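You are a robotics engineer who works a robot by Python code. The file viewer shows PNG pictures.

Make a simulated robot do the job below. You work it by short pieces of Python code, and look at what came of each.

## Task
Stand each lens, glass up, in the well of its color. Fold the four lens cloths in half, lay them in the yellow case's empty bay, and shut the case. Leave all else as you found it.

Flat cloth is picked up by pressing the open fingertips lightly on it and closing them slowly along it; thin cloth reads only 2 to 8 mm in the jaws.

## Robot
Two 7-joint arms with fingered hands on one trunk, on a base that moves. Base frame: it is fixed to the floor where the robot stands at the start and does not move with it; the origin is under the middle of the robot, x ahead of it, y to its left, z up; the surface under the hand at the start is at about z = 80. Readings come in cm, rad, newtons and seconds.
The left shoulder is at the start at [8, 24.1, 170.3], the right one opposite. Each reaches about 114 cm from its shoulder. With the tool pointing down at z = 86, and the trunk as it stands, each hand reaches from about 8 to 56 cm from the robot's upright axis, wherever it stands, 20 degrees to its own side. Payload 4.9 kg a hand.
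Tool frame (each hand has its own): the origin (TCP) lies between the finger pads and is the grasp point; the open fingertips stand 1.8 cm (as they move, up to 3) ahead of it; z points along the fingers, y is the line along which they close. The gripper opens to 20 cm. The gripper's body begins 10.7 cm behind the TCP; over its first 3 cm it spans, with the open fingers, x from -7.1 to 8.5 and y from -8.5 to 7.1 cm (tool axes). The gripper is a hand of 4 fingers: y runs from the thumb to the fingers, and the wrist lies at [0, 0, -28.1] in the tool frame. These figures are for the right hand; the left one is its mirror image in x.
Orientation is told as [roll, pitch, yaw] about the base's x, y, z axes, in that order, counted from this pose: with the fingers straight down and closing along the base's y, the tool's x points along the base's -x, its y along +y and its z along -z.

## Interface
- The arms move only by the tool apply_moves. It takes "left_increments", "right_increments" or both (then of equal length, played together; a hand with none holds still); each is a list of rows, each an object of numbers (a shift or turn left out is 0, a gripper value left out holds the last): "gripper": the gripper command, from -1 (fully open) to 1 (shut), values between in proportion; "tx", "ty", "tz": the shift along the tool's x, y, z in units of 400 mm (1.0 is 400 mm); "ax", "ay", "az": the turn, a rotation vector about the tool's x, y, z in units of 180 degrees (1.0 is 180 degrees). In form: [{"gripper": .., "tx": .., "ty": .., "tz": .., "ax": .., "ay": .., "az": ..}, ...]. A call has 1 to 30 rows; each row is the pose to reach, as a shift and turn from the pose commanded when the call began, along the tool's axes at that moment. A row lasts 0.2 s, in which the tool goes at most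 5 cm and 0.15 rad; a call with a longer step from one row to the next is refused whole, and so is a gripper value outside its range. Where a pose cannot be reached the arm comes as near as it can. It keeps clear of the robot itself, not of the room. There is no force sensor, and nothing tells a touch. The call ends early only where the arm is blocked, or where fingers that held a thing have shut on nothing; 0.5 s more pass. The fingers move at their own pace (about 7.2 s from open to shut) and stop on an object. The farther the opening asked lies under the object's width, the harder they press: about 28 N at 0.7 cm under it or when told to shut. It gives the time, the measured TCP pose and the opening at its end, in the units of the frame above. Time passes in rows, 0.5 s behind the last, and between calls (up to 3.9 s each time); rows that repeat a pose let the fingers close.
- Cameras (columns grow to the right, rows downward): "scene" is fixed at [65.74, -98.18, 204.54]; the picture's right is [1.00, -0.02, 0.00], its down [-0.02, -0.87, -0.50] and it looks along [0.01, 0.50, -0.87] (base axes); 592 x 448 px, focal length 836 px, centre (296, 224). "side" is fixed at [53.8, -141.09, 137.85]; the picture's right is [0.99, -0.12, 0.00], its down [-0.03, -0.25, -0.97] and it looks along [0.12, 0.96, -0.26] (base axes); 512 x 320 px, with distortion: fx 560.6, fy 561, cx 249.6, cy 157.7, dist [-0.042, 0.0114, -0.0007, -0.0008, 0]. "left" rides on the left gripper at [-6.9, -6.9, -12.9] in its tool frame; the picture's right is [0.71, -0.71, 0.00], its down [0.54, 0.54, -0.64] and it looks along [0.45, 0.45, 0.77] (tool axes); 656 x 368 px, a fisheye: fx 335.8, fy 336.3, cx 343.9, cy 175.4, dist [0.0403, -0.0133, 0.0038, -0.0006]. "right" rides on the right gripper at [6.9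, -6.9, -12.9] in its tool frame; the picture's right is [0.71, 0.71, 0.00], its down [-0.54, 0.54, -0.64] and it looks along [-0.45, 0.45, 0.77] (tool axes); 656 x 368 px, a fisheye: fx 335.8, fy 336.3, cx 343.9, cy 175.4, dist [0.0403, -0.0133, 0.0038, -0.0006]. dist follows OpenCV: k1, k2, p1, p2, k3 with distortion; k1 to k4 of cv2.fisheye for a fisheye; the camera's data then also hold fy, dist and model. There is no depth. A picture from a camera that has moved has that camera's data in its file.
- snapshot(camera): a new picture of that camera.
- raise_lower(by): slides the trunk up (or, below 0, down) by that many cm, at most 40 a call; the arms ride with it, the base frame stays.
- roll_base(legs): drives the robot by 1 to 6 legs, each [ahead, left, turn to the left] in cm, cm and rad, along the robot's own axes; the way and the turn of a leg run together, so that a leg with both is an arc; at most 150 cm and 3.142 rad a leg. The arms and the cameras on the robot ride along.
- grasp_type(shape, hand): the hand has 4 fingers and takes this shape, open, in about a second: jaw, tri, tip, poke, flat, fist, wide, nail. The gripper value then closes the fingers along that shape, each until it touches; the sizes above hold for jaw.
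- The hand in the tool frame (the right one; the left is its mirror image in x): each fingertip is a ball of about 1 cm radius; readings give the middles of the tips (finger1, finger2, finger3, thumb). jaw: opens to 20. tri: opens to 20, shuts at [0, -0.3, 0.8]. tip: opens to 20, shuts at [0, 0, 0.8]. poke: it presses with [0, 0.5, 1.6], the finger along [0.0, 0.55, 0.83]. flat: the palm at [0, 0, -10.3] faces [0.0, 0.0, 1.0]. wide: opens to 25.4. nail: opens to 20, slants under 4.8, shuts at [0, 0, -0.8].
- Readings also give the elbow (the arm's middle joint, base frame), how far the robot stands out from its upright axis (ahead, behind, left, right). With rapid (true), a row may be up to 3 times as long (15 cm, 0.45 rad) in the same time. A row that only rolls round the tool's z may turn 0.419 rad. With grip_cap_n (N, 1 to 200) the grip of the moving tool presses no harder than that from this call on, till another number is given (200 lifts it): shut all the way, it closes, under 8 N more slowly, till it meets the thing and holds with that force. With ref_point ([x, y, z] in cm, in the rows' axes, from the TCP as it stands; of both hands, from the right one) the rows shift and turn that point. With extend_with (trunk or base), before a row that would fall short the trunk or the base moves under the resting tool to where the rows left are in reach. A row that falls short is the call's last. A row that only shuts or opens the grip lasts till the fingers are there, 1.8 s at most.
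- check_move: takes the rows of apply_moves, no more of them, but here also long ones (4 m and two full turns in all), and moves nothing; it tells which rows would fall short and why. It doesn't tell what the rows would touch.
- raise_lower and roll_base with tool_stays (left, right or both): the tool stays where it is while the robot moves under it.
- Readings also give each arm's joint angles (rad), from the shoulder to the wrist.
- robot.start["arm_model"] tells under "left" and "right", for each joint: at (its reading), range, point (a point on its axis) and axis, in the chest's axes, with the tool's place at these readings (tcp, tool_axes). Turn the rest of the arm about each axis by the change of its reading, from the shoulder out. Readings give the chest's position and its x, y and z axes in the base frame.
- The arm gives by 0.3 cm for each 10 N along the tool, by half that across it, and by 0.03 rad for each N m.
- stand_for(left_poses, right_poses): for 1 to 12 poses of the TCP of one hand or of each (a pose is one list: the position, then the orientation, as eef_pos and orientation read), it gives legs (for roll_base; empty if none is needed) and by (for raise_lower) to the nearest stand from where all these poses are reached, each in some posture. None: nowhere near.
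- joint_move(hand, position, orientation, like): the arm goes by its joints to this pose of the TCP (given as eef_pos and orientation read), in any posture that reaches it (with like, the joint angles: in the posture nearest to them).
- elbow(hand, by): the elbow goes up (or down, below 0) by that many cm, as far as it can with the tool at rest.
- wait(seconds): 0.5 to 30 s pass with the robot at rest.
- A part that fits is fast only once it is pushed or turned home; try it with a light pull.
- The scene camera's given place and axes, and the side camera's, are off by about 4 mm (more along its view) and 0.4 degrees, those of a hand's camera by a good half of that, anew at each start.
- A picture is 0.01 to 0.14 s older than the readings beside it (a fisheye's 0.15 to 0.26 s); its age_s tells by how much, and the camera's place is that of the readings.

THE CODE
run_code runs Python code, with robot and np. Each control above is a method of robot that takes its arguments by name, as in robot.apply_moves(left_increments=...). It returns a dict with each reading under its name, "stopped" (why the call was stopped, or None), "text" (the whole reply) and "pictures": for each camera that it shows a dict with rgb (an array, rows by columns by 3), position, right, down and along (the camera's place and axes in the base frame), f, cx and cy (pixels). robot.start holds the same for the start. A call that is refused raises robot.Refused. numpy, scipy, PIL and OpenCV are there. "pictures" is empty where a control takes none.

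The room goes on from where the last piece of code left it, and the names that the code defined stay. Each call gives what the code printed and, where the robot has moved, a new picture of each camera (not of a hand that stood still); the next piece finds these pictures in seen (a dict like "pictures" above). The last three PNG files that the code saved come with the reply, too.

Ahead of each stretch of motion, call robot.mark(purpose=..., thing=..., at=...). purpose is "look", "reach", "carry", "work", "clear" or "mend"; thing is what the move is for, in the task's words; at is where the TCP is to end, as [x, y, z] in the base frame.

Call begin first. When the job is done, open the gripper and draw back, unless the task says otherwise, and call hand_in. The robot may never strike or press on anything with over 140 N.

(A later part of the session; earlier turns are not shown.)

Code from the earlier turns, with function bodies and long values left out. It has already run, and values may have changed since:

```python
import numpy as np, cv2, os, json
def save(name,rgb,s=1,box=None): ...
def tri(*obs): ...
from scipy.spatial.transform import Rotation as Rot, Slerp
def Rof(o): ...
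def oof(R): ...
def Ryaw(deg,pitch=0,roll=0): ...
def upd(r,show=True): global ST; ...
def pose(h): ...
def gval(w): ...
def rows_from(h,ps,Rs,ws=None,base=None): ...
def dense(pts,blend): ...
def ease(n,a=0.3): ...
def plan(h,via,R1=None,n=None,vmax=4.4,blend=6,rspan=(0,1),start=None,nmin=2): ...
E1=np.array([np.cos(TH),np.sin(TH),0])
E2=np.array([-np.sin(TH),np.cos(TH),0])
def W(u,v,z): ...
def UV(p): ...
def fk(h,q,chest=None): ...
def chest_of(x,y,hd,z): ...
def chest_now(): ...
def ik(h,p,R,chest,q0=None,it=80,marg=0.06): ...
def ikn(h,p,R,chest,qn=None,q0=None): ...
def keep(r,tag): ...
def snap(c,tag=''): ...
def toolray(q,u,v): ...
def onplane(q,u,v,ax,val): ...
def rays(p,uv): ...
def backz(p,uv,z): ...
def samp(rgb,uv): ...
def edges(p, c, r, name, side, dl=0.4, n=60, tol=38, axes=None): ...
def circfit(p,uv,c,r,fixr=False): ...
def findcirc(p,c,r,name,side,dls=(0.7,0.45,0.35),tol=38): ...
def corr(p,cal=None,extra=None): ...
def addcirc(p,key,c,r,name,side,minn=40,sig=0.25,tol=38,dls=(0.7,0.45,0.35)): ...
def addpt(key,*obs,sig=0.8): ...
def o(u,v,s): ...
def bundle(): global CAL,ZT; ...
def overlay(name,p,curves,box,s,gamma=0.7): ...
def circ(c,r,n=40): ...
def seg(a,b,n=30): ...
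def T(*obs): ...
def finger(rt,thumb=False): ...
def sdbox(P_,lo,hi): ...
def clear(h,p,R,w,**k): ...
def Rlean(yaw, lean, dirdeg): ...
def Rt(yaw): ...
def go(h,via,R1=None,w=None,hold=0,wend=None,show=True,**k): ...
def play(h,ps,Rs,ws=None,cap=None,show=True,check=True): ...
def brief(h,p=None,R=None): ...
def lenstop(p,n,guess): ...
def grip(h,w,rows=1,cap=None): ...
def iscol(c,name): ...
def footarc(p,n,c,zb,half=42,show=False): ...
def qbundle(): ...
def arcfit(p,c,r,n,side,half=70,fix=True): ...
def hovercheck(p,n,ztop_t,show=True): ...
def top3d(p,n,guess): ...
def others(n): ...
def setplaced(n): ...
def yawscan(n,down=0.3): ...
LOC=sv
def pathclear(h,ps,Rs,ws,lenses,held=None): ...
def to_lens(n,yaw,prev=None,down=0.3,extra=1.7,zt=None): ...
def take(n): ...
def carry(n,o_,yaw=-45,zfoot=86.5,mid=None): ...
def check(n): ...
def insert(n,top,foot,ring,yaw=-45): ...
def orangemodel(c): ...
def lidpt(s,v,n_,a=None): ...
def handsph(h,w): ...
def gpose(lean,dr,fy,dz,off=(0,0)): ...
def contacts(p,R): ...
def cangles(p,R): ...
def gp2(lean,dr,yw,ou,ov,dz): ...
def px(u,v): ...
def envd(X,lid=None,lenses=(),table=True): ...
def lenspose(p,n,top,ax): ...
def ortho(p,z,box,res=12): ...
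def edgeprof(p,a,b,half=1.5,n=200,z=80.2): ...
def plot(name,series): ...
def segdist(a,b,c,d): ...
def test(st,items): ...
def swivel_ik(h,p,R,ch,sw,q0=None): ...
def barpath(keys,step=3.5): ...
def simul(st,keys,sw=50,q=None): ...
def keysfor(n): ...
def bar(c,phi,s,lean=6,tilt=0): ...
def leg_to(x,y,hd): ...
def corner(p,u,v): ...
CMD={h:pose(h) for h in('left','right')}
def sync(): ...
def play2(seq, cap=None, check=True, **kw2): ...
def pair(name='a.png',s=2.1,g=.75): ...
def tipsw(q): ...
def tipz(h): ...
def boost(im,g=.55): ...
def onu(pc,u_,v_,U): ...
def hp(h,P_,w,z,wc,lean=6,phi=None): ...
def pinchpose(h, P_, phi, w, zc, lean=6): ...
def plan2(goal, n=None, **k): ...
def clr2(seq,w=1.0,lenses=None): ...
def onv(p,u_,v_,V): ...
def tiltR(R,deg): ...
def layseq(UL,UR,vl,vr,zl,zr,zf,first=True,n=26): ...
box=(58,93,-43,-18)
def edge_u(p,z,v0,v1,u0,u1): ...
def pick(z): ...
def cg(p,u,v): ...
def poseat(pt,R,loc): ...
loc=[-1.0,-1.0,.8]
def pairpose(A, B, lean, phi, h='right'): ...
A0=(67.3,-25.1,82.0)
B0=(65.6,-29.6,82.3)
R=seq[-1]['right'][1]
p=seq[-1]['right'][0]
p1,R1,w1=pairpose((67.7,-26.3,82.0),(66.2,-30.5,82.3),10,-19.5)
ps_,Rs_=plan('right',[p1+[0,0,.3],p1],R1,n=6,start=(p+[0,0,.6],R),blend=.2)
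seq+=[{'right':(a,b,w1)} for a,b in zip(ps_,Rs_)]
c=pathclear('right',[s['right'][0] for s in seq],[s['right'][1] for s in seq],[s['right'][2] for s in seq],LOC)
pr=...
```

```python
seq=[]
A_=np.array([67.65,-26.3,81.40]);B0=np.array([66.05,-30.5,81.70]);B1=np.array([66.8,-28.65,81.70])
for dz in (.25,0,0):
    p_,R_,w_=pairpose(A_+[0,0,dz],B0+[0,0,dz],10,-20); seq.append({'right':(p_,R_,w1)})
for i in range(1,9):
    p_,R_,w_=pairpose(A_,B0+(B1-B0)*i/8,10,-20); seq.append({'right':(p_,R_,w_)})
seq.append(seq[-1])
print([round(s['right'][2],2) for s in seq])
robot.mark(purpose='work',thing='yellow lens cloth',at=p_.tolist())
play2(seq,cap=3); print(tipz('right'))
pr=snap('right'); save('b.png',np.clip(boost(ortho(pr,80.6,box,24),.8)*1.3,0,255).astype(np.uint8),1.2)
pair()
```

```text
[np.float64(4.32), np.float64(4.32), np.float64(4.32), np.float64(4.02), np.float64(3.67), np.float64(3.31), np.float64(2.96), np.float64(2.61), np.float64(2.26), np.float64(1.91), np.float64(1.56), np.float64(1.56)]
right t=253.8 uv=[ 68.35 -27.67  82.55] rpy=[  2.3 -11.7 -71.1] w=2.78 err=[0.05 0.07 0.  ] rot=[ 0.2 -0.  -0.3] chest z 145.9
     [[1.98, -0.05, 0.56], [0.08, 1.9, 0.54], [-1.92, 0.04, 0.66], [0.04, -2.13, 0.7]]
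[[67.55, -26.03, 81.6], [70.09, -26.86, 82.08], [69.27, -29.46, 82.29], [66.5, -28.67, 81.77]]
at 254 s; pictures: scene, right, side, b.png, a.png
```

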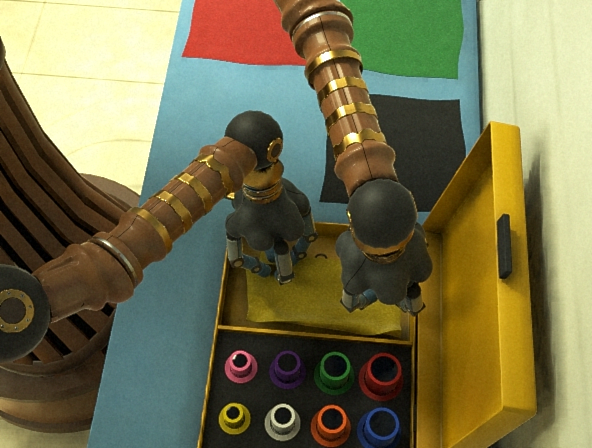

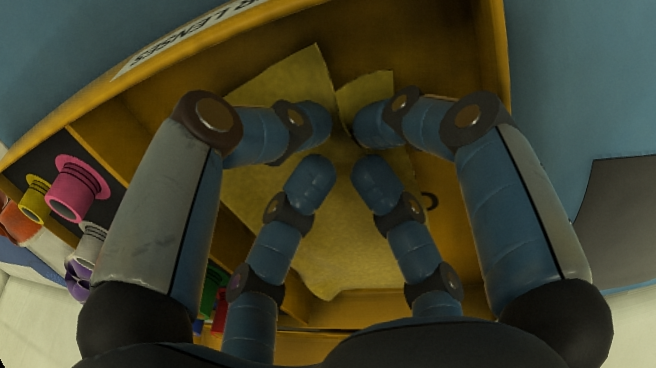

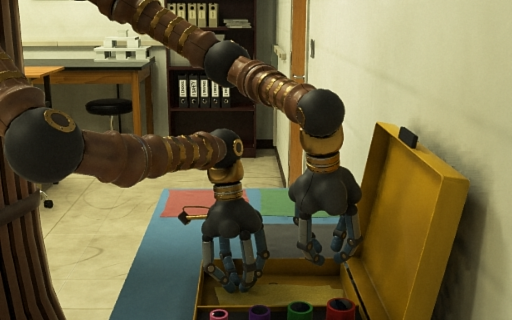

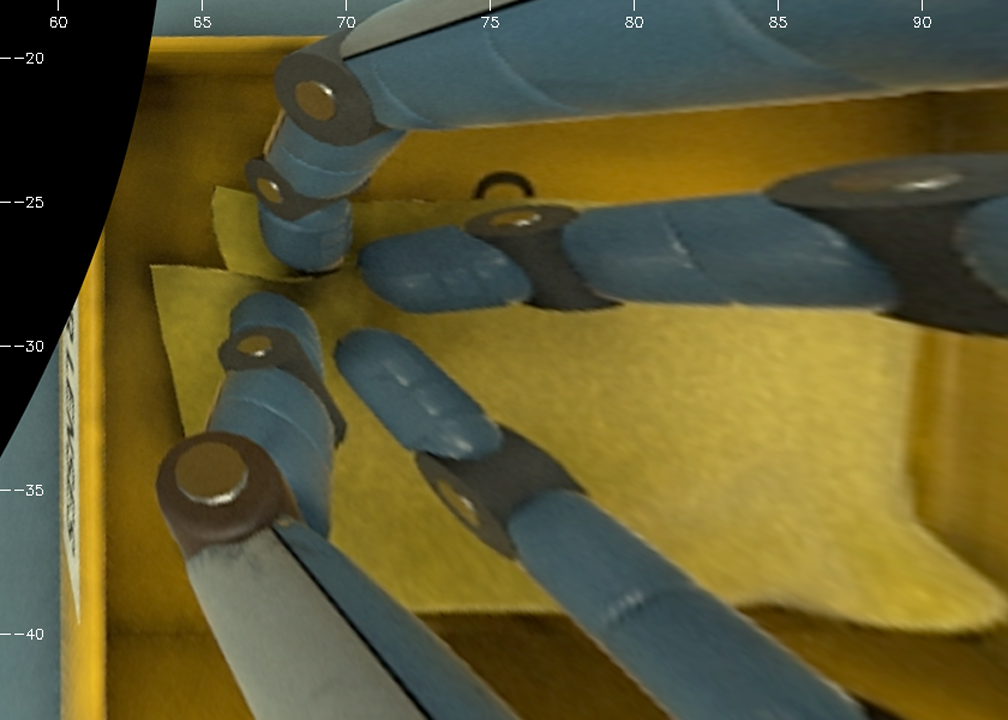

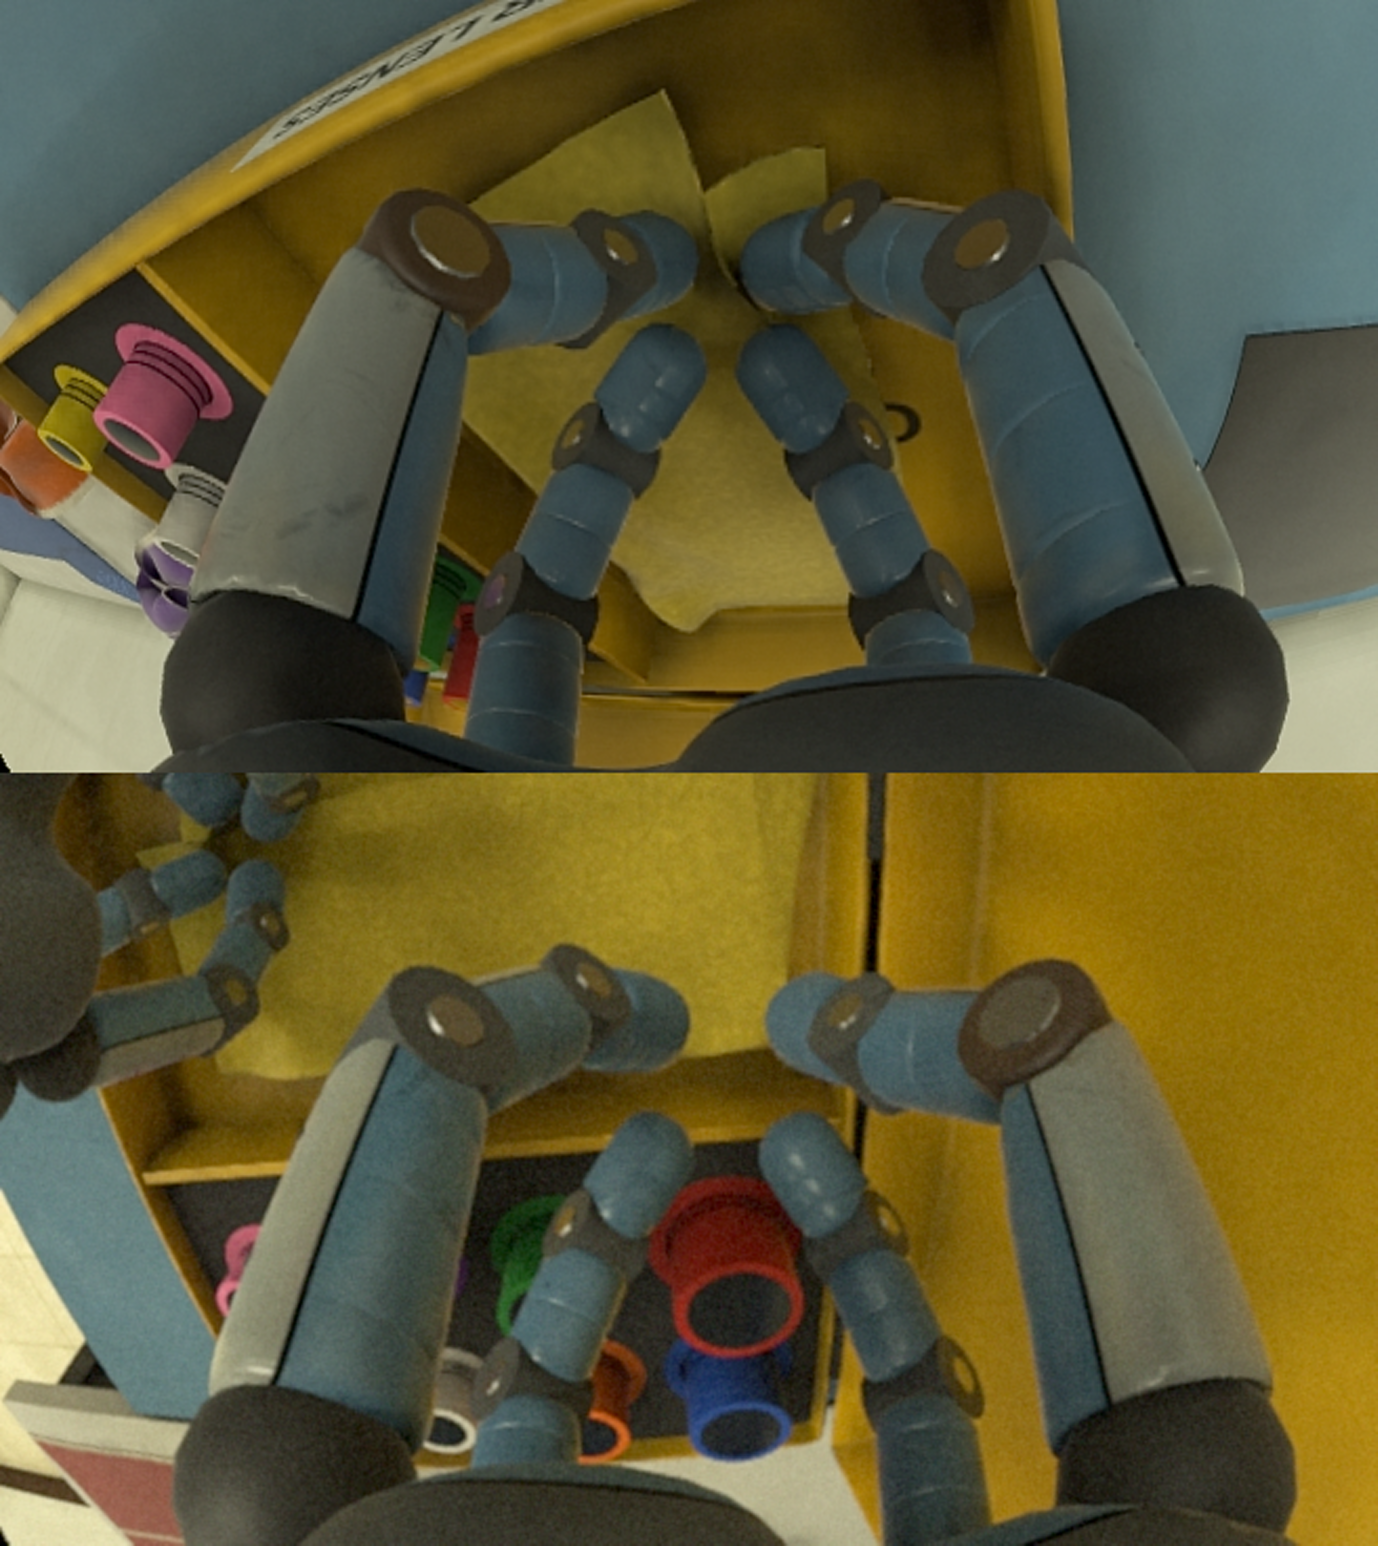

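```python
def hgap(s,wl=None,wr=None):
    X={}
    for h in('left','right'):
        p,R,w=s[h]; S=handsph(h,w); X[h]=(S[:,:3]@R.T+p,S[:,3])
    d=np.linalg.norm(X['left'][0][:,None]-X['right'][0][None],axis=2)-X['left'][1][:,None]-X['right'][1][None]
    return d.min()
def audit(seq):
    for h in seq[0]: print(h,pathclear(h,[s[h][0] for s in seq],[s[h][1] for s in seq],[s[h][2] for s in seq],LOC),end=' | ')
    if len(seq[0])==2:
        g=[hgap(s) for s in seq]; print('hands',round(min(g),1),int(np.argmin(g)),end='')
    st=0;an=0
    for h in seq[0]:
        P_=[CMD[h][0]]+[s[h][0] for s in seq]; R_=[CMD[h][1]]+[s[h][1] for s in seq]
        st=max(st,np.linalg.norm(np.diff(P_,axis=0),axis=1).max()); an=max(an,max(Rot.from_matrix(a.T@b).magnitude() for a,b in zip(R_,R_[1:])))
    print(' rows',len(seq),'step',round(st,2),round(an,3))
def zipseq(L,Rr):
    n=max(len(L),len(Rr)); L=L+[L[-1]]*(n-len(L)); Rr=Rr+[Rr[-1]]*(n-len(Rr))
    return [{'left':a,'right':b} for a,b in zip(L,Rr)]
def leg(h,start,via,R1,w0,w1,wspan=(0,1),**k):
    ps_,Rs_=plan(h,via,R1,start=start[:2],**k); n=len(ps_)
    return [(p,R,w0+(w1-w0)*float(np.clip(((i+1)/n-wspan[0])/(wspan[1]-wspan[0]),0,1))) for i,(p,R) in enumerate(zip(ps_,Rs_))]
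PHI=0
ZC=81.10
pR,RRp=pinchpose('right',(78.0,-1.2),0,11,ZC,-7)
p0=CMD['right'][0]
Rs=[(p0+[0,0,.5],CMD['right'][1],1.6),(p0+[0,0,1.4],CMD['right'][1],1.6)]
Rs+=leg('right',Rs[-1],[p0+[0,0,7],pR+[0,0,7]-3*E2,pR+[0,0,1.2]],RRp,1.6,11,wspan=(.15,.9),n=19,blend=4,rspan=(.1,.8))
Rs+=[(pR+[0,0,.4],RRp,11),(pR,RRp,11),(pR,RRp,11)]
nland=len(Rs)
pR2,_=pinchpose('right',(66.6,-1.2),0,11,ZC,-7)
Rs+=leg('right',Rs[-1],[pR2],RRp,11,11,n=11)
pL,RLp=pinchpose('left',(85.1,-1.15),0,11,ZC,6)
Ls=leg('left',CMD['left'],[W(86.5,-20,93.5),W(87.5,-11,93.5),W(93,0,93)],Rlean(-225,0,180),3.2,7,wspan=(.6,1),n=nland-6,blend=4)
Ls+=[Ls[-1]]*6
Ls+=leg('left',Ls[-1],[W(92,-.6,88),pL+[0,0,2]],RLp,7,11,wspan=(0,.8),n=11,blend=3,rspan=(.3,1))
seq=zipseq(Ls,Rs); audit(seq[2:]); print([round(hgap(s),1) for s in seq]); print(UV(pR),UV(pL))
```

```text
left (0.82, 'lid', 7) | right (0.05, 'table', 20) | hands 5.5 15 rows 33 step 3.42 0.043
[np.float64(8.0), np.float64(7.4), np.float64(6.7), np.float64(6.2), np.float64(6.3), np.float64(6.5), np.float64(6.3), np.float64(6.0), np.float64(5.8), np.float64(5.6), np.float64(5.5), np.float64(5.6), np.float64(5.8), np.float64(6.1), np.float64(6.2), np.float64(5.9), np.float64(5.7), np.float64(5.5), np.float64(5.5), np.float64(5.7), np.float64(5.8), np.float64(6.1), np.float64(6.2), np.float64(6.2), np.float64(6.3), np.float64(6.8), np.float64(7.5), np.float64(8.3), np.float64(9.2), np.float64(10.0), np.float64(10.5), np.float64(10.8), np.float64(11.1), np.float64(11.1), np.float64(11.2)]
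[73.53560448 -1.2        82.4541667 ] [89.58734904 -1.15       82.37604601]
at 254 s; pictures: none, as the robot has not moved
```

```python
Ls=leg('left',CMD['left'],[W(85.0,-20,93.5),W(85.5,-10,93.5),W(92,1,93)],Rlean(-225,2,180),3.2,7,wspan=(.6,1),n=nland-6,blend=4,rspan=(.4,1))
Ls+=[Ls[-1]]*6
Ls+=leg('left',Ls[-1],[W(91.5,-.3,88),pL+[0,0,2]],RLp,7,11,wspan=(0,.8),n=11,blend=3,rspan=(.3,1))
seq=zipseq(Ls,Rs); audit(seq)
robot.mark(purpose='reach',thing='black lens cloth',at=pR.tolist())
play2(seq[:nland-1],cap=3)
robot.mark(purpose='work',thing='black lens cloth',at=pR2.tolist())
play2(seq[nland-1:])
print(tipz('right'))
pair()
ps=snap('scene'); save('b.png',np.clip(boost(ortho(ps,80.7,(55,105,-45,15),16),.8)*1.1,0,255).astype(np.uint8),1.2)
```

```text
left (2.05, 'table', 34) | right (0.05, 'table', 22) | hands 3.4 10 rows 35 step 2.61 0.043
left t=259.4 uv=[92.05  1.02 92.97] rpy=[ -1.2   1.6 128.5] w=6.91 err=[ 0.05  0.02 -0.03] rot=[-0.3  0.  -0.2] chest z 145.83
     [[-4.5, 0.04, 0.8], [0.01, 4.48, 0.83], [4.38, 0.01, 0.82], [0.05, -4.56, 0.83]]
right t=259.4 uv=[73.68 -1.   82.54] rpy=[ -4.9   4.7 -51.7] w=10.88 err=[0.15 0.2  0.09] rot=[-0.1 -0.2 -0.2] chest z 145.83
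     [[6.56, 0.08, 0.81], [-0.03, 6.33, 0.73], [-6.45, 0.04, 0.74], [0.01, -6.53, 0.91]]
left t=262.2 uv=[89.64 -1.1  84.39] rpy=[ -4.3   4.1 128.3] w=10.85 err=[0.05 0.05 0.01] rot=[ 0.1  0.  -0.3] chest z 145.92
     [[-6.42, 0.01, 0.77], [0.0, 6.33, 0.8], [6.41, -0.06, 0.71], [0.03, -6.5, 0.93]]
right t=262.2 uv=[62.26 -0.98 82.52] rpy=[ -4.9   4.7 -51.7] w=10.88 err=[0.13 0.22 0.07] rot=[-0.1 -0.2 -0.2] chest z 145.92
     [[6.56, 0.08, 0.81], [-0.03, 6.33, 0.73], [-6.56, -0.11, 0.75], [0.01, -6.53, 0.91]]
[[57.63, 3.73, 82.25], [66.66, 3.46, 81.26], [66.69, -5.72, 81.25], [57.55, -5.58, 82.17]]
at 262 s; pictures: scene, right, left, side, a.png, b.png
```

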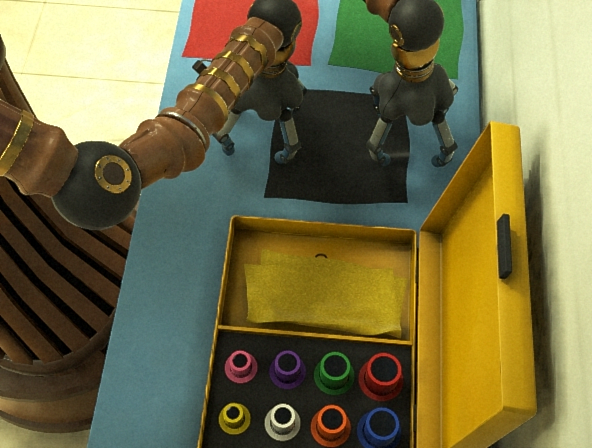

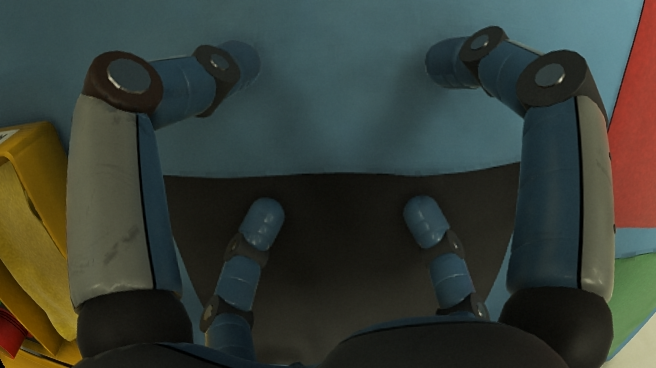

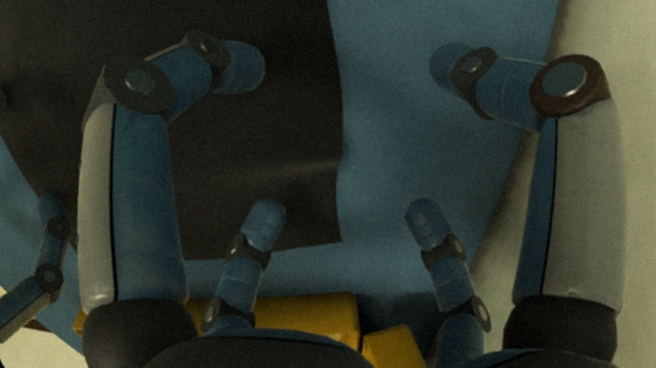

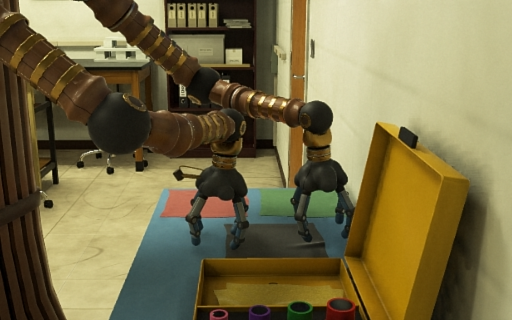

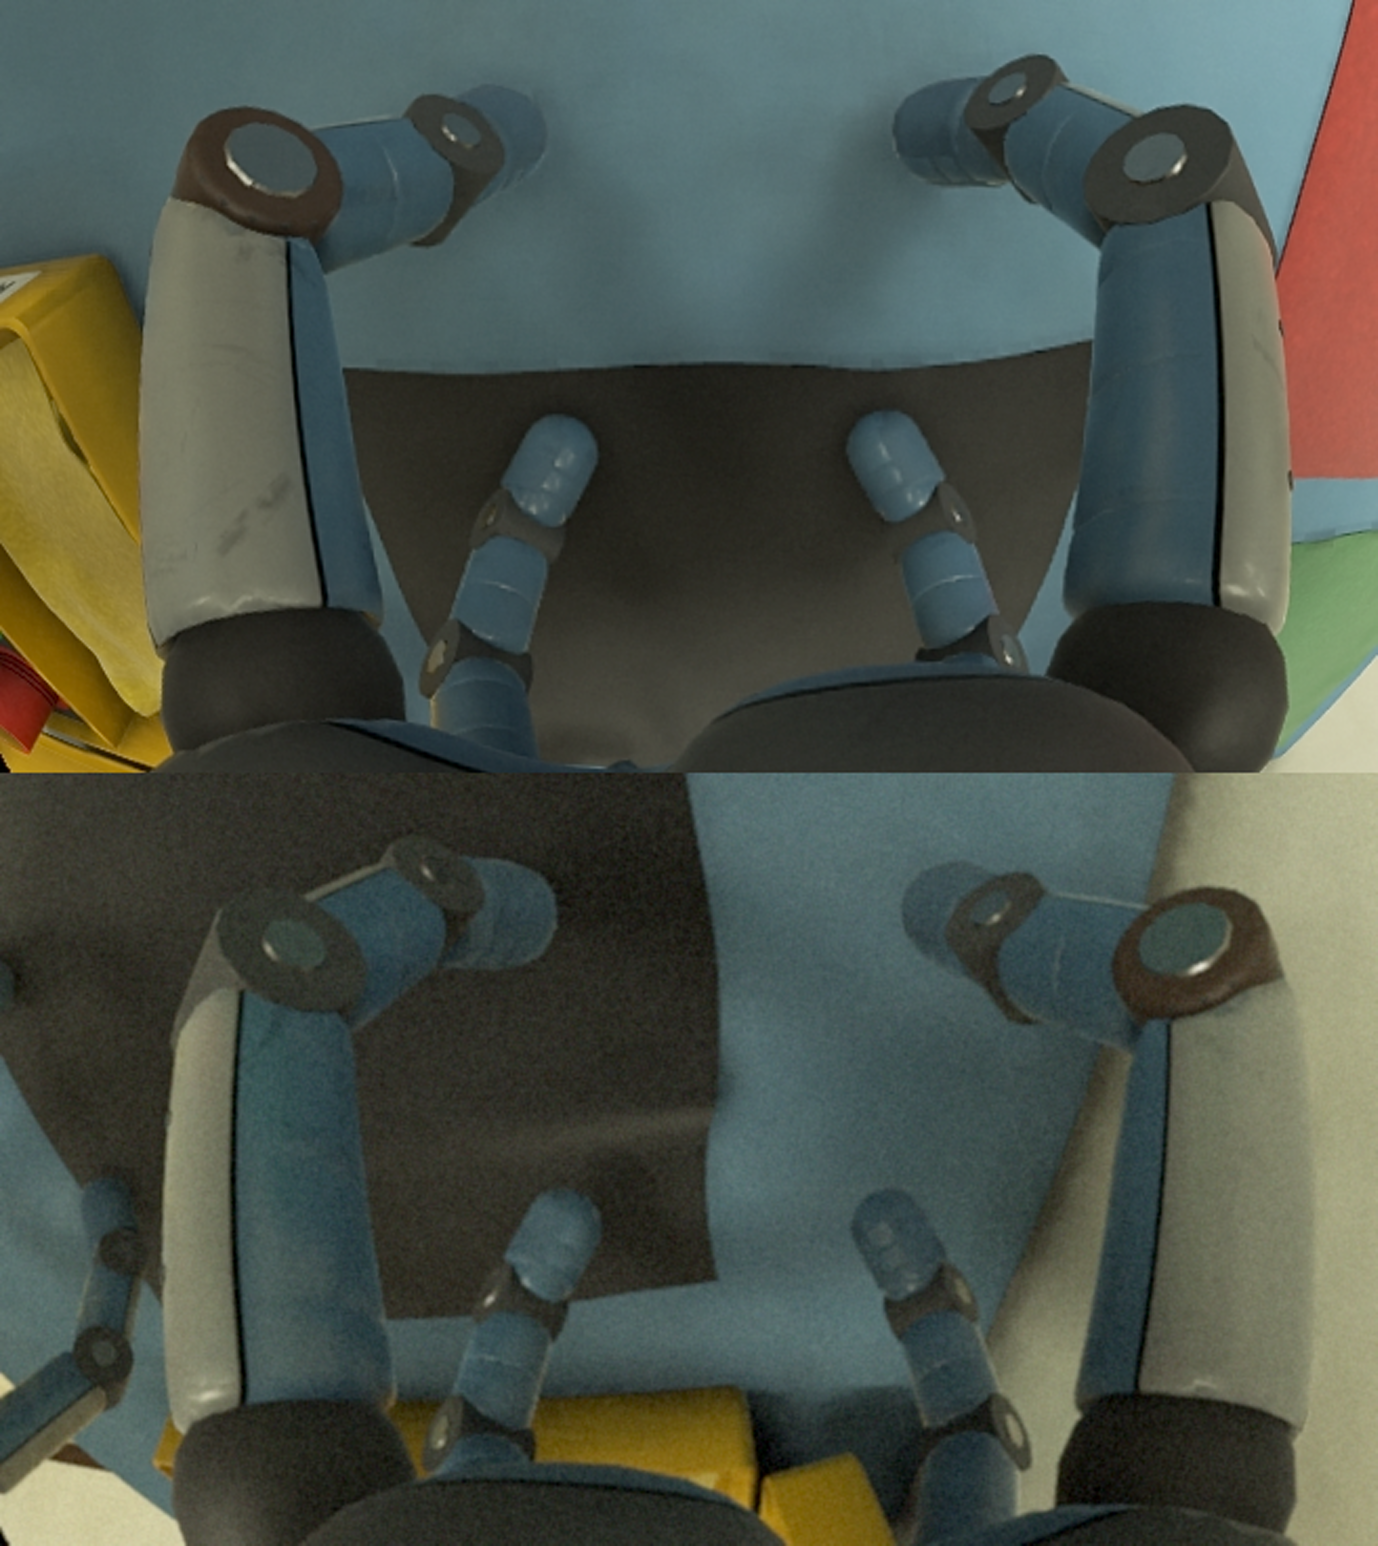

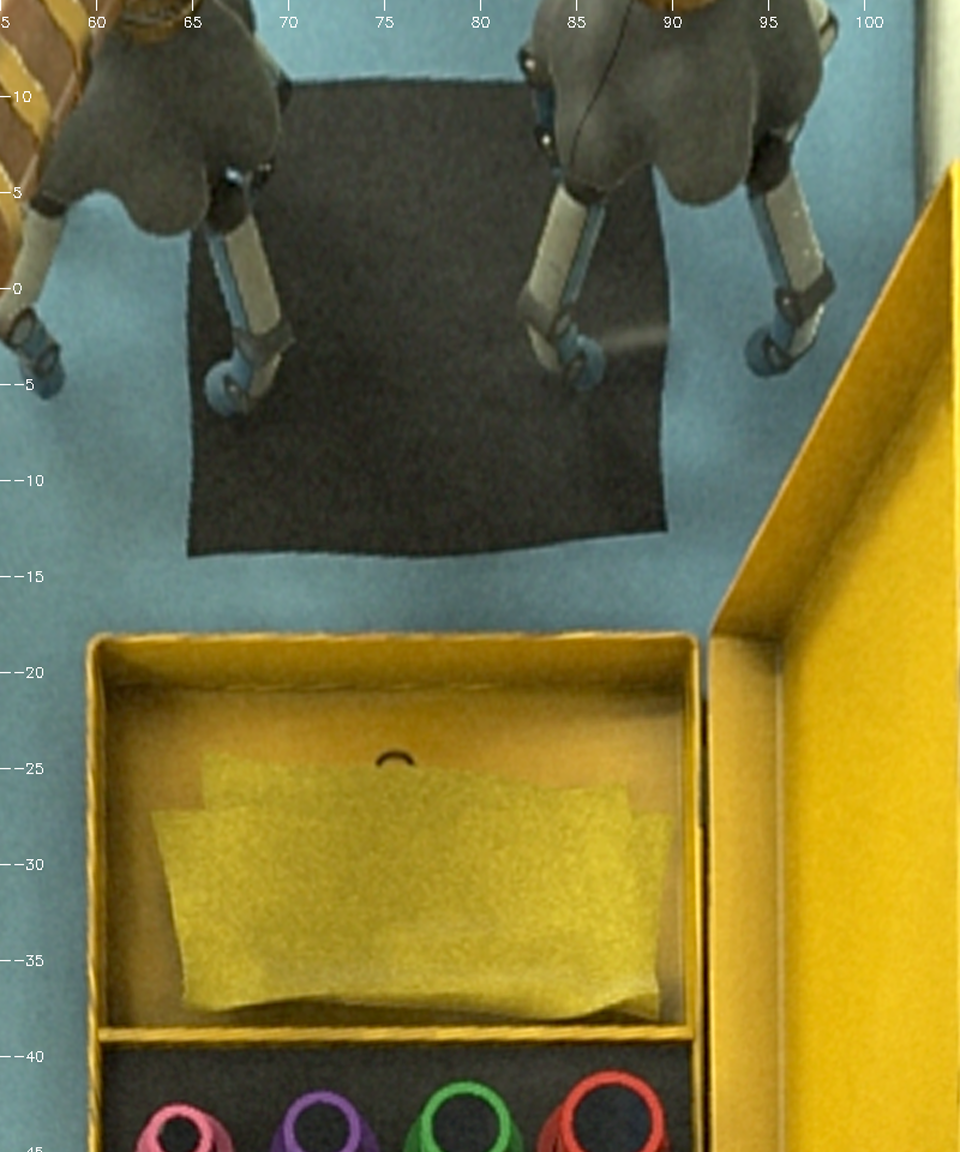

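```python
pr,pl=snap('right'),snap('left')
bx=(58,96,-17,16)
save('a.png',np.hstack([boost(ortho(p,80.25,bx,20),.5) for p in (pr,pl)]),1)
save('b.png',boost(ortho(snap('scene'),80.25,bx,20),.6),1)
```

```text
at 262 s; pictures: a.png, b.png
```

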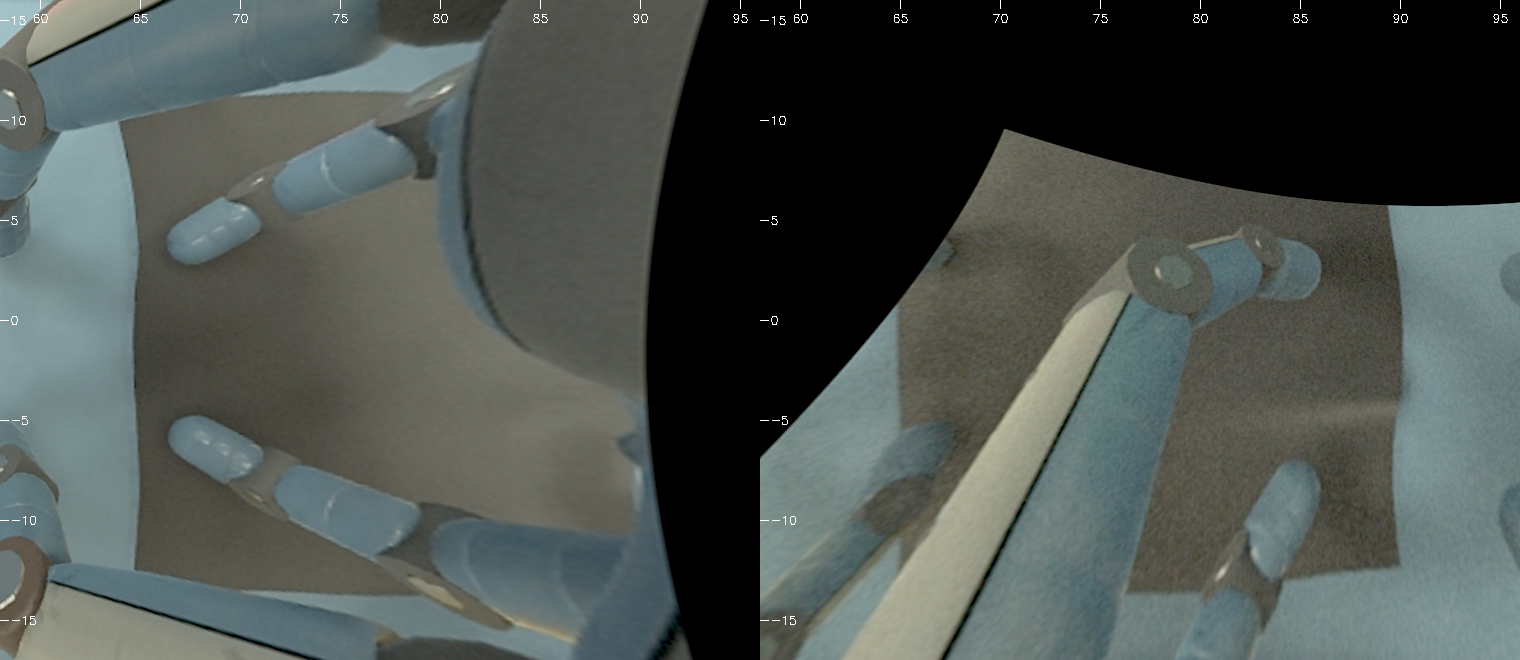

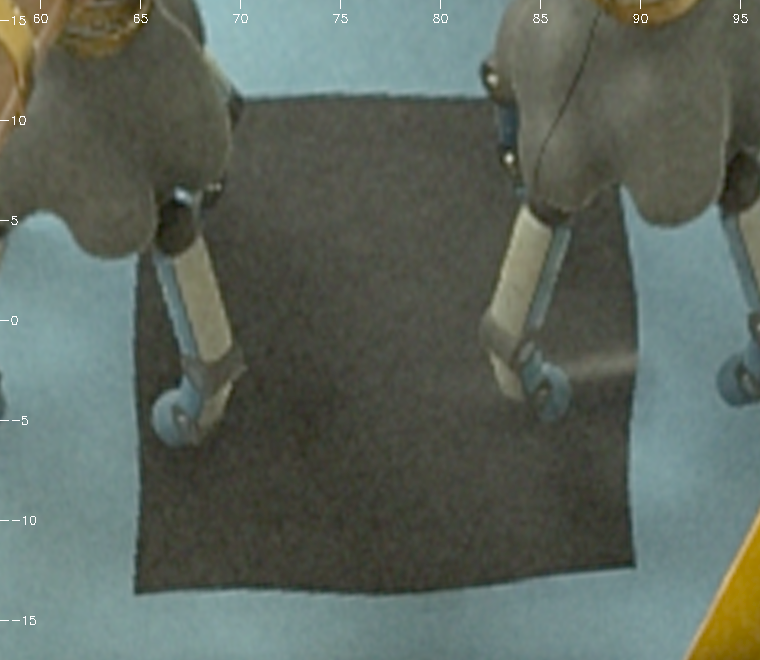

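```python
PL=(87.0,-0.6);PR=(66.6,-1.25); ZL,ZR=81.08,81.04
def hpp(h,P_,w,z,wc,lean,phi=0): return (*pinchpose(h,P_,phi,w,z,lean),wc)
Ls=leg('left',CMD['left'],[hpp('left',PL,12,ZL+1.2,12,6)[0],hpp('left',PL,12,ZL,12,6)[0]],None,11,12,wspan=(0,.3),n=5,blend=.6)
Ls+=[Ls[-1]]
Rs=[hpp('right',PR,11,ZR,11,-7)]*len(Ls)
n=15
for i in range(1,n+1):
    wl=12-5.5*i/n; wr=11-4.6*i/n
    Ls.append(hpp('left',PL,wl+.2,ZL,wl,6)); Rs.append(hpp('right',PR,wr+.2,ZR,wr,-7))
seq=zipseq(Ls,Rs); audit(seq)
robot.mark(purpose='reach',thing='black lens cloth',at=Ls[-1][0].tolist())
play2(seq,cap=3); print(tipz('left'),tipz('right'))
pair(g=.55)
```

```text
left (0.03, 'table', 4) | right (-0.01, 'table', 0) | hands 9.9 20 rows 21 step 0.87 0.0
left t=266.9 uv=[89.96 -0.54 82.25] rpy=[ -4.1   4.  128.3] w=6.67 err=[-0.01  0.06  0.05] rot=[ 0.1  0.2 -0.3] chest z 145.91
     [[-4.36, -0.12, 0.87], [0.0, 4.37, 0.78], [4.14, 0.01, 0.7], [-0.01, -4.21, 0.82]]
right t=266.9 uv=[63.81 -1.06 82.28] rpy=[ -5.    4.8 -51.7] w=6.45 err=[0.13 0.19 0.08] rot=[-0.1 -0.1 -0.2] chest z 145.91
     [[3.81, 0.04, 0.69], [0.03, 4.06, 0.84], [-4.02, -0.09, 0.71], [0.05, -4.13, 0.74]]
[[87.08, 2.64, 81.09], [86.95, -3.62, 81.16], [92.92, -3.49, 81.84], [93.01, 2.43, 81.74]] [[61.09, 1.67, 81.91], [66.55, 1.82, 81.1], [66.48, -3.98, 81.25], [60.78, -3.94, 81.91]]
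at 267 s; pictures: scene, right, left, side, a.png
```

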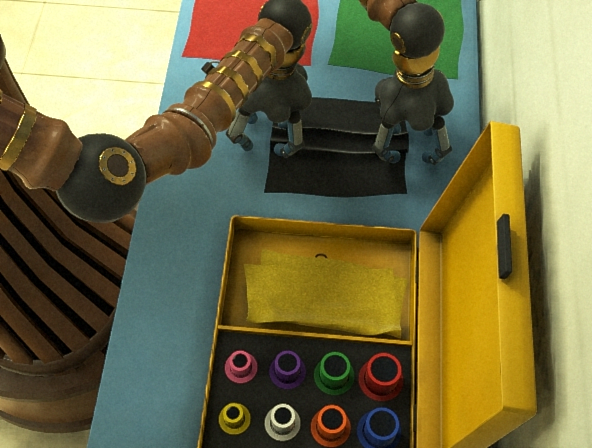

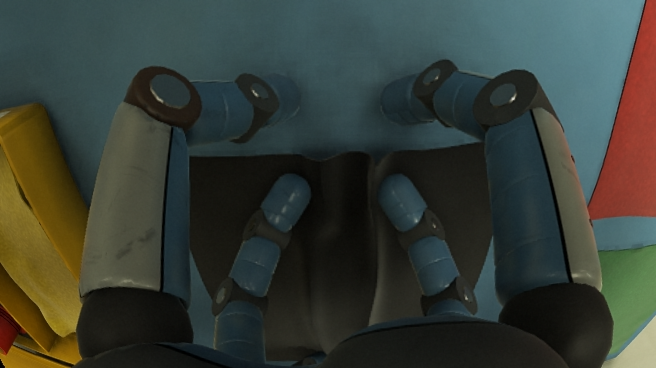

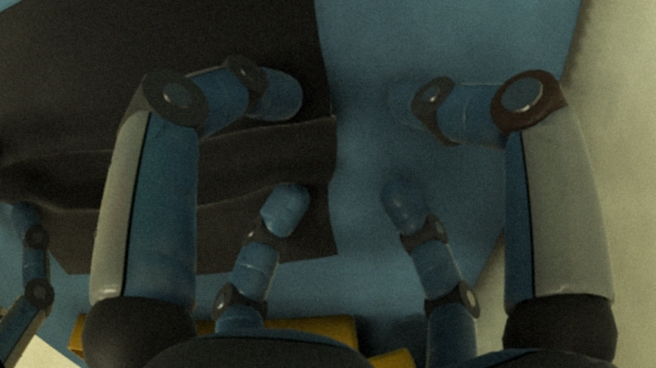

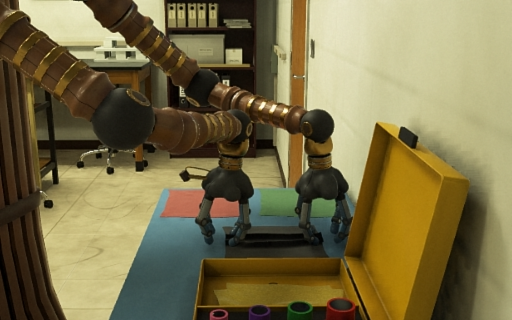

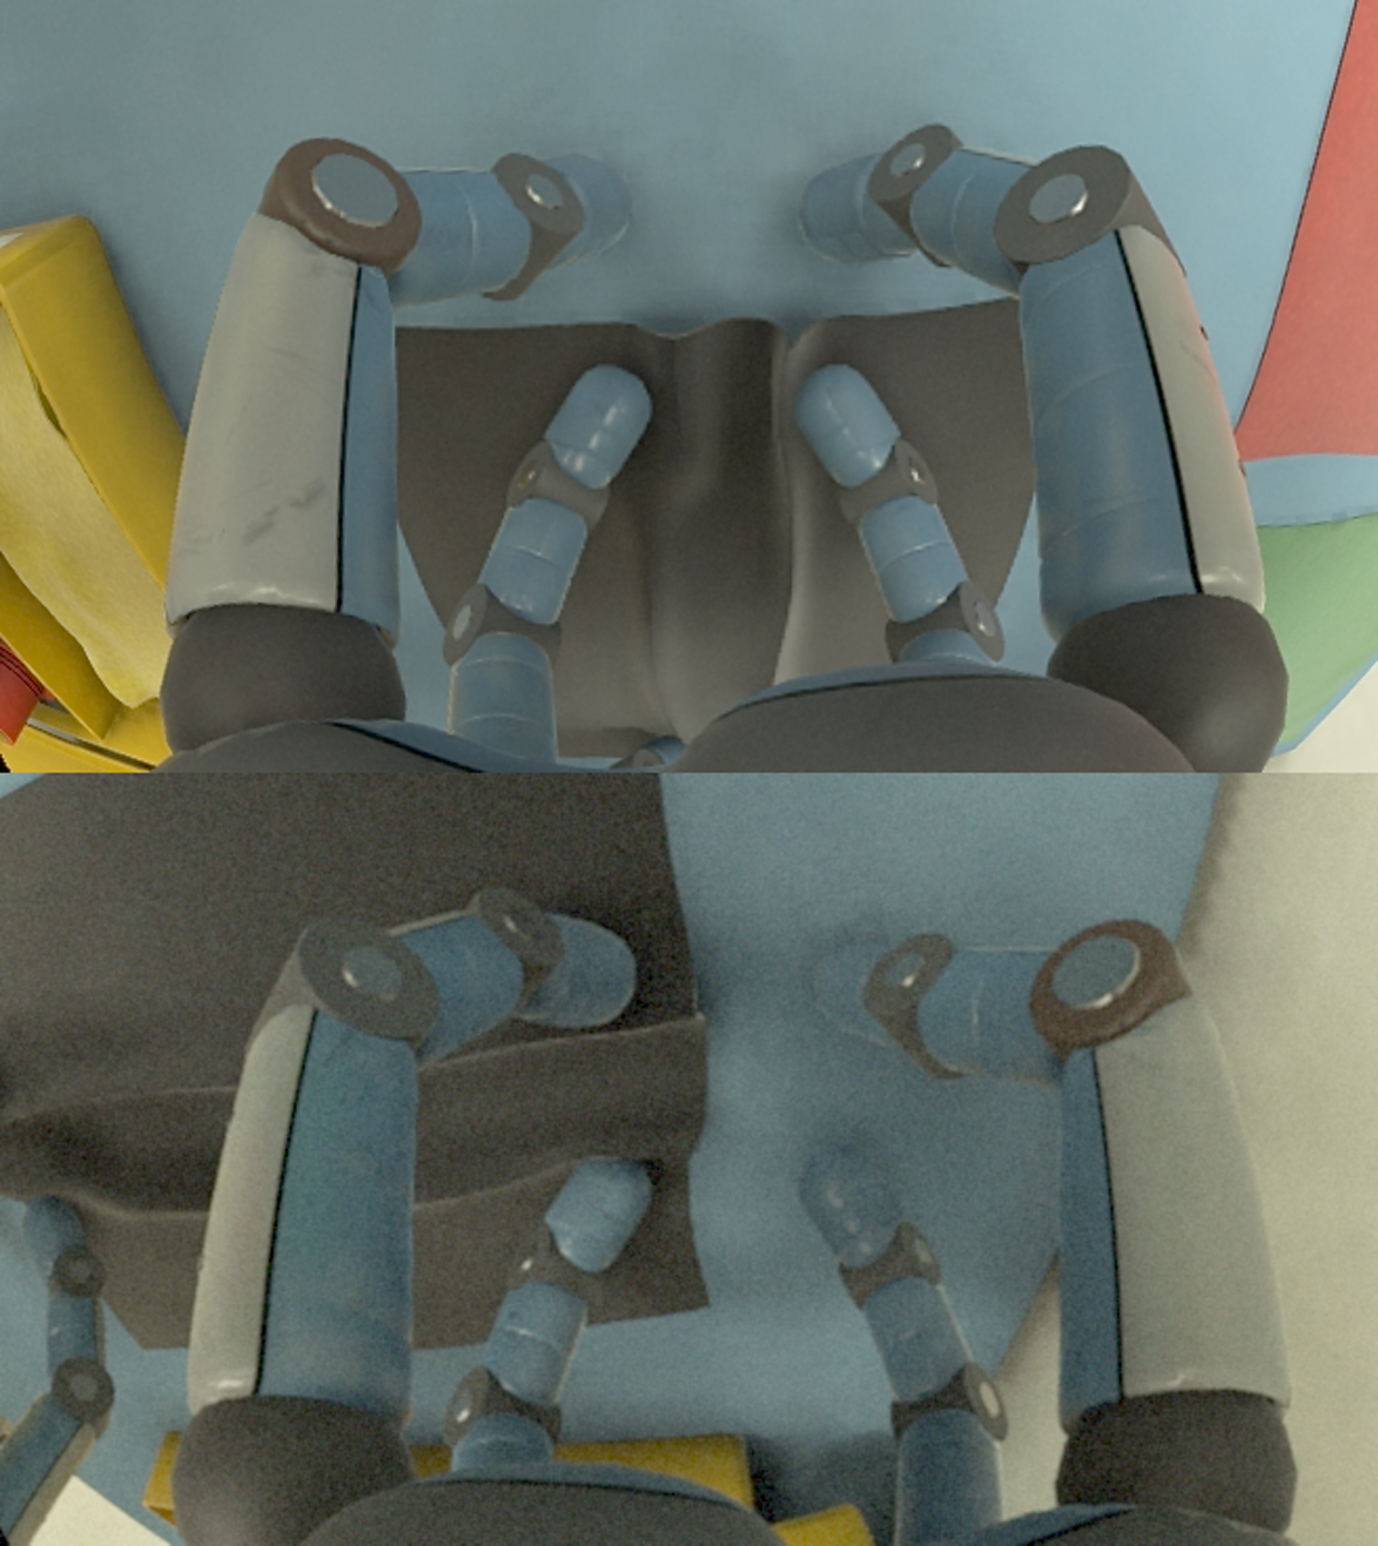

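```python
pr,pl=snap('right'),snap('left')
save('a.png',np.hstack([boost(ortho(p,80.25,bx,20),.5) for p in (pr,pl)]),1)
ps=snap('scene'); save('b.png',boost(ortho(ps,80.25,bx,20),.6),1)
sd=snap('side'); save('c.png',boost(sd['rgb'],.6),7,(195,205,365,265))
```

```text
at 267 s; pictures: a.png, b.png, c.png
```

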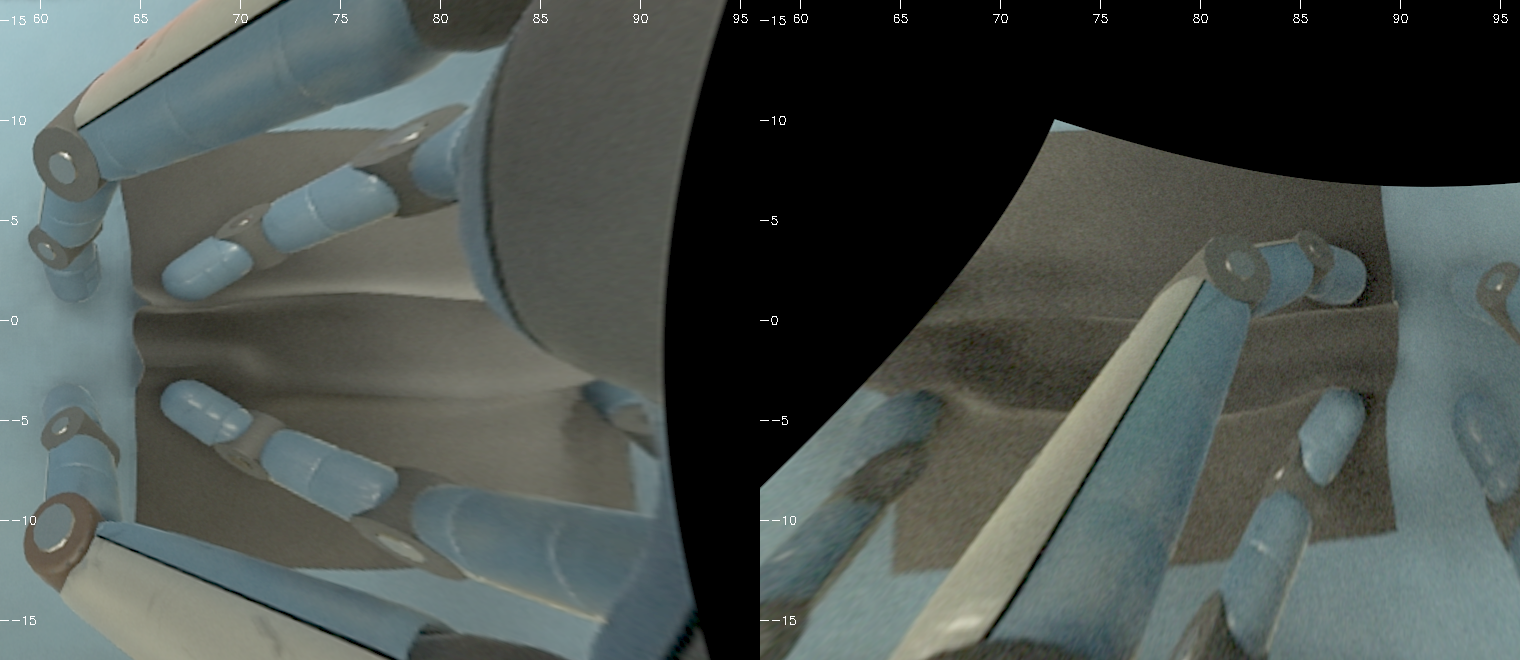

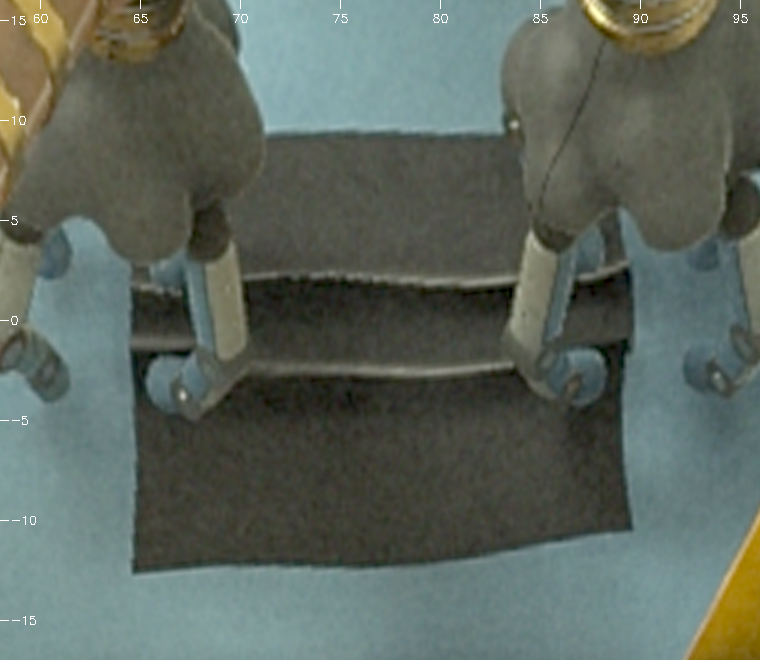

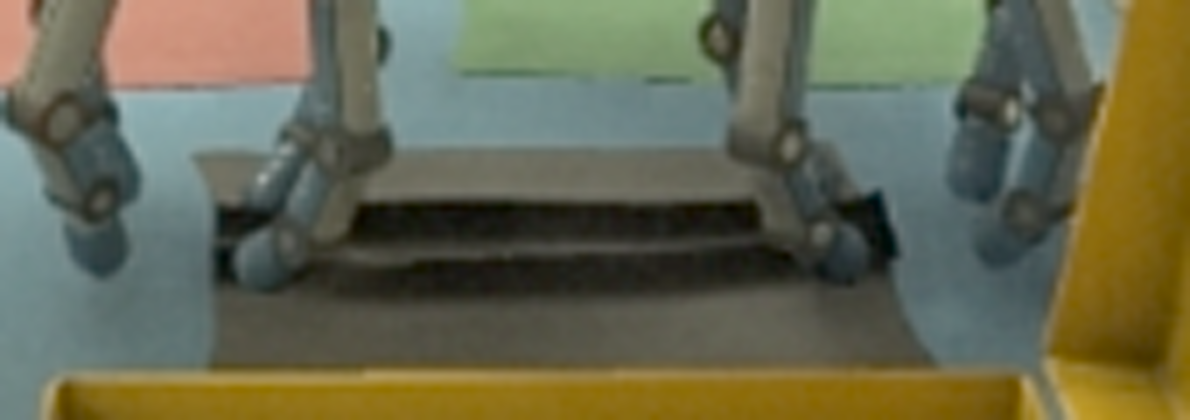

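```python
S2=np.sqrt(2)
def hp2(h,u,vm,vp,z,lean,tilt=0,wc=None):
    w=2*((vp-vm)/S2-1); p,R=pinchpose(h,(u,(vm+vp)/2),0,w,z,lean); c=W(u,(vm+vp)/2,z); Q=Rot.from_rotvec(E1*np.radians(tilt)).as_matrix()
    return (c+Q@(p-c),Q@R,max(w,0) if wc is None else wc)
Ls=[];Rs=[]
n=9
for i in range(1,n+1):
    f=i/n
    Ls.append(hp2('left',87.0,-3.7-2.6*f,2.5,ZL,6)); Rs.append(hp2('right',66.6,-4.25-1.2*f,1.7,ZR,-7,.8))
Ls+=[Ls[-1]];Rs+=[Rs[-1]]
n=16
for i in range(1,n+1):
    f=i/n
    Ls.append(hp2('left',87.0,-6.3,2.5-4.0*f,ZL,6)); Rs.append(hp2('right',66.6,-5.45,1.7-2.9*f,ZR,-7,.8))
seq=zipseq(Ls,Rs); audit(seq)
robot.mark(purpose='work',thing='black lens cloth',at=Ls[-1][0].tolist())
play2(seq,cap=3); print(tipz('left'),tipz('right'))
pair(g=.55)
ps=snap('scene'); save('b.png',boost(ortho(ps,80.25,bx,20),.6),1)
```

```text
left (0.03, 'table', 0) | right (-0.06, 'table', 2) | hands 8.4 25 rows 26 step 0.22 0.014
left t=273.0 uv=[89.31 -3.9  82.13] rpy=[ -4.3   4.1 128.3] w=5.35 err=[ 0. -0.  0.] rot=[ 0.1  0.  -0.3] chest z 145.91
     [[-3.56, -0.08, 0.69], [-0.09, 3.18, 0.74], [3.18, -0.07, 0.65], [-0.05, -3.5, 0.74]]
right t=273.0 uv=[64.72 -3.13 82.17] rpy=[ -4.4   5.6 -51.7] w=4.24 err=[0.14 0.21 0.08] rot=[ 0.1  0.1 -0.2] chest z 145.91
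     [[2.86, -0.05, 0.67], [0.08, 2.99, 0.69], [-2.97, 0.01, 0.58], [0.04, -2.97, 0.82]]
[[86.94, -1.32, 81.19], [87.07, -6.08, 81.15], [91.65, -6.11, 81.72], [91.82, -1.4, 81.65]] [[62.61, -1.13, 81.79], [66.69, -0.95, 81.26], [66.74, -5.21, 81.3], [62.5, -5.18, 81.59]]
at 274 s; pictures: scene, right, left, side, a.png, b.png
```

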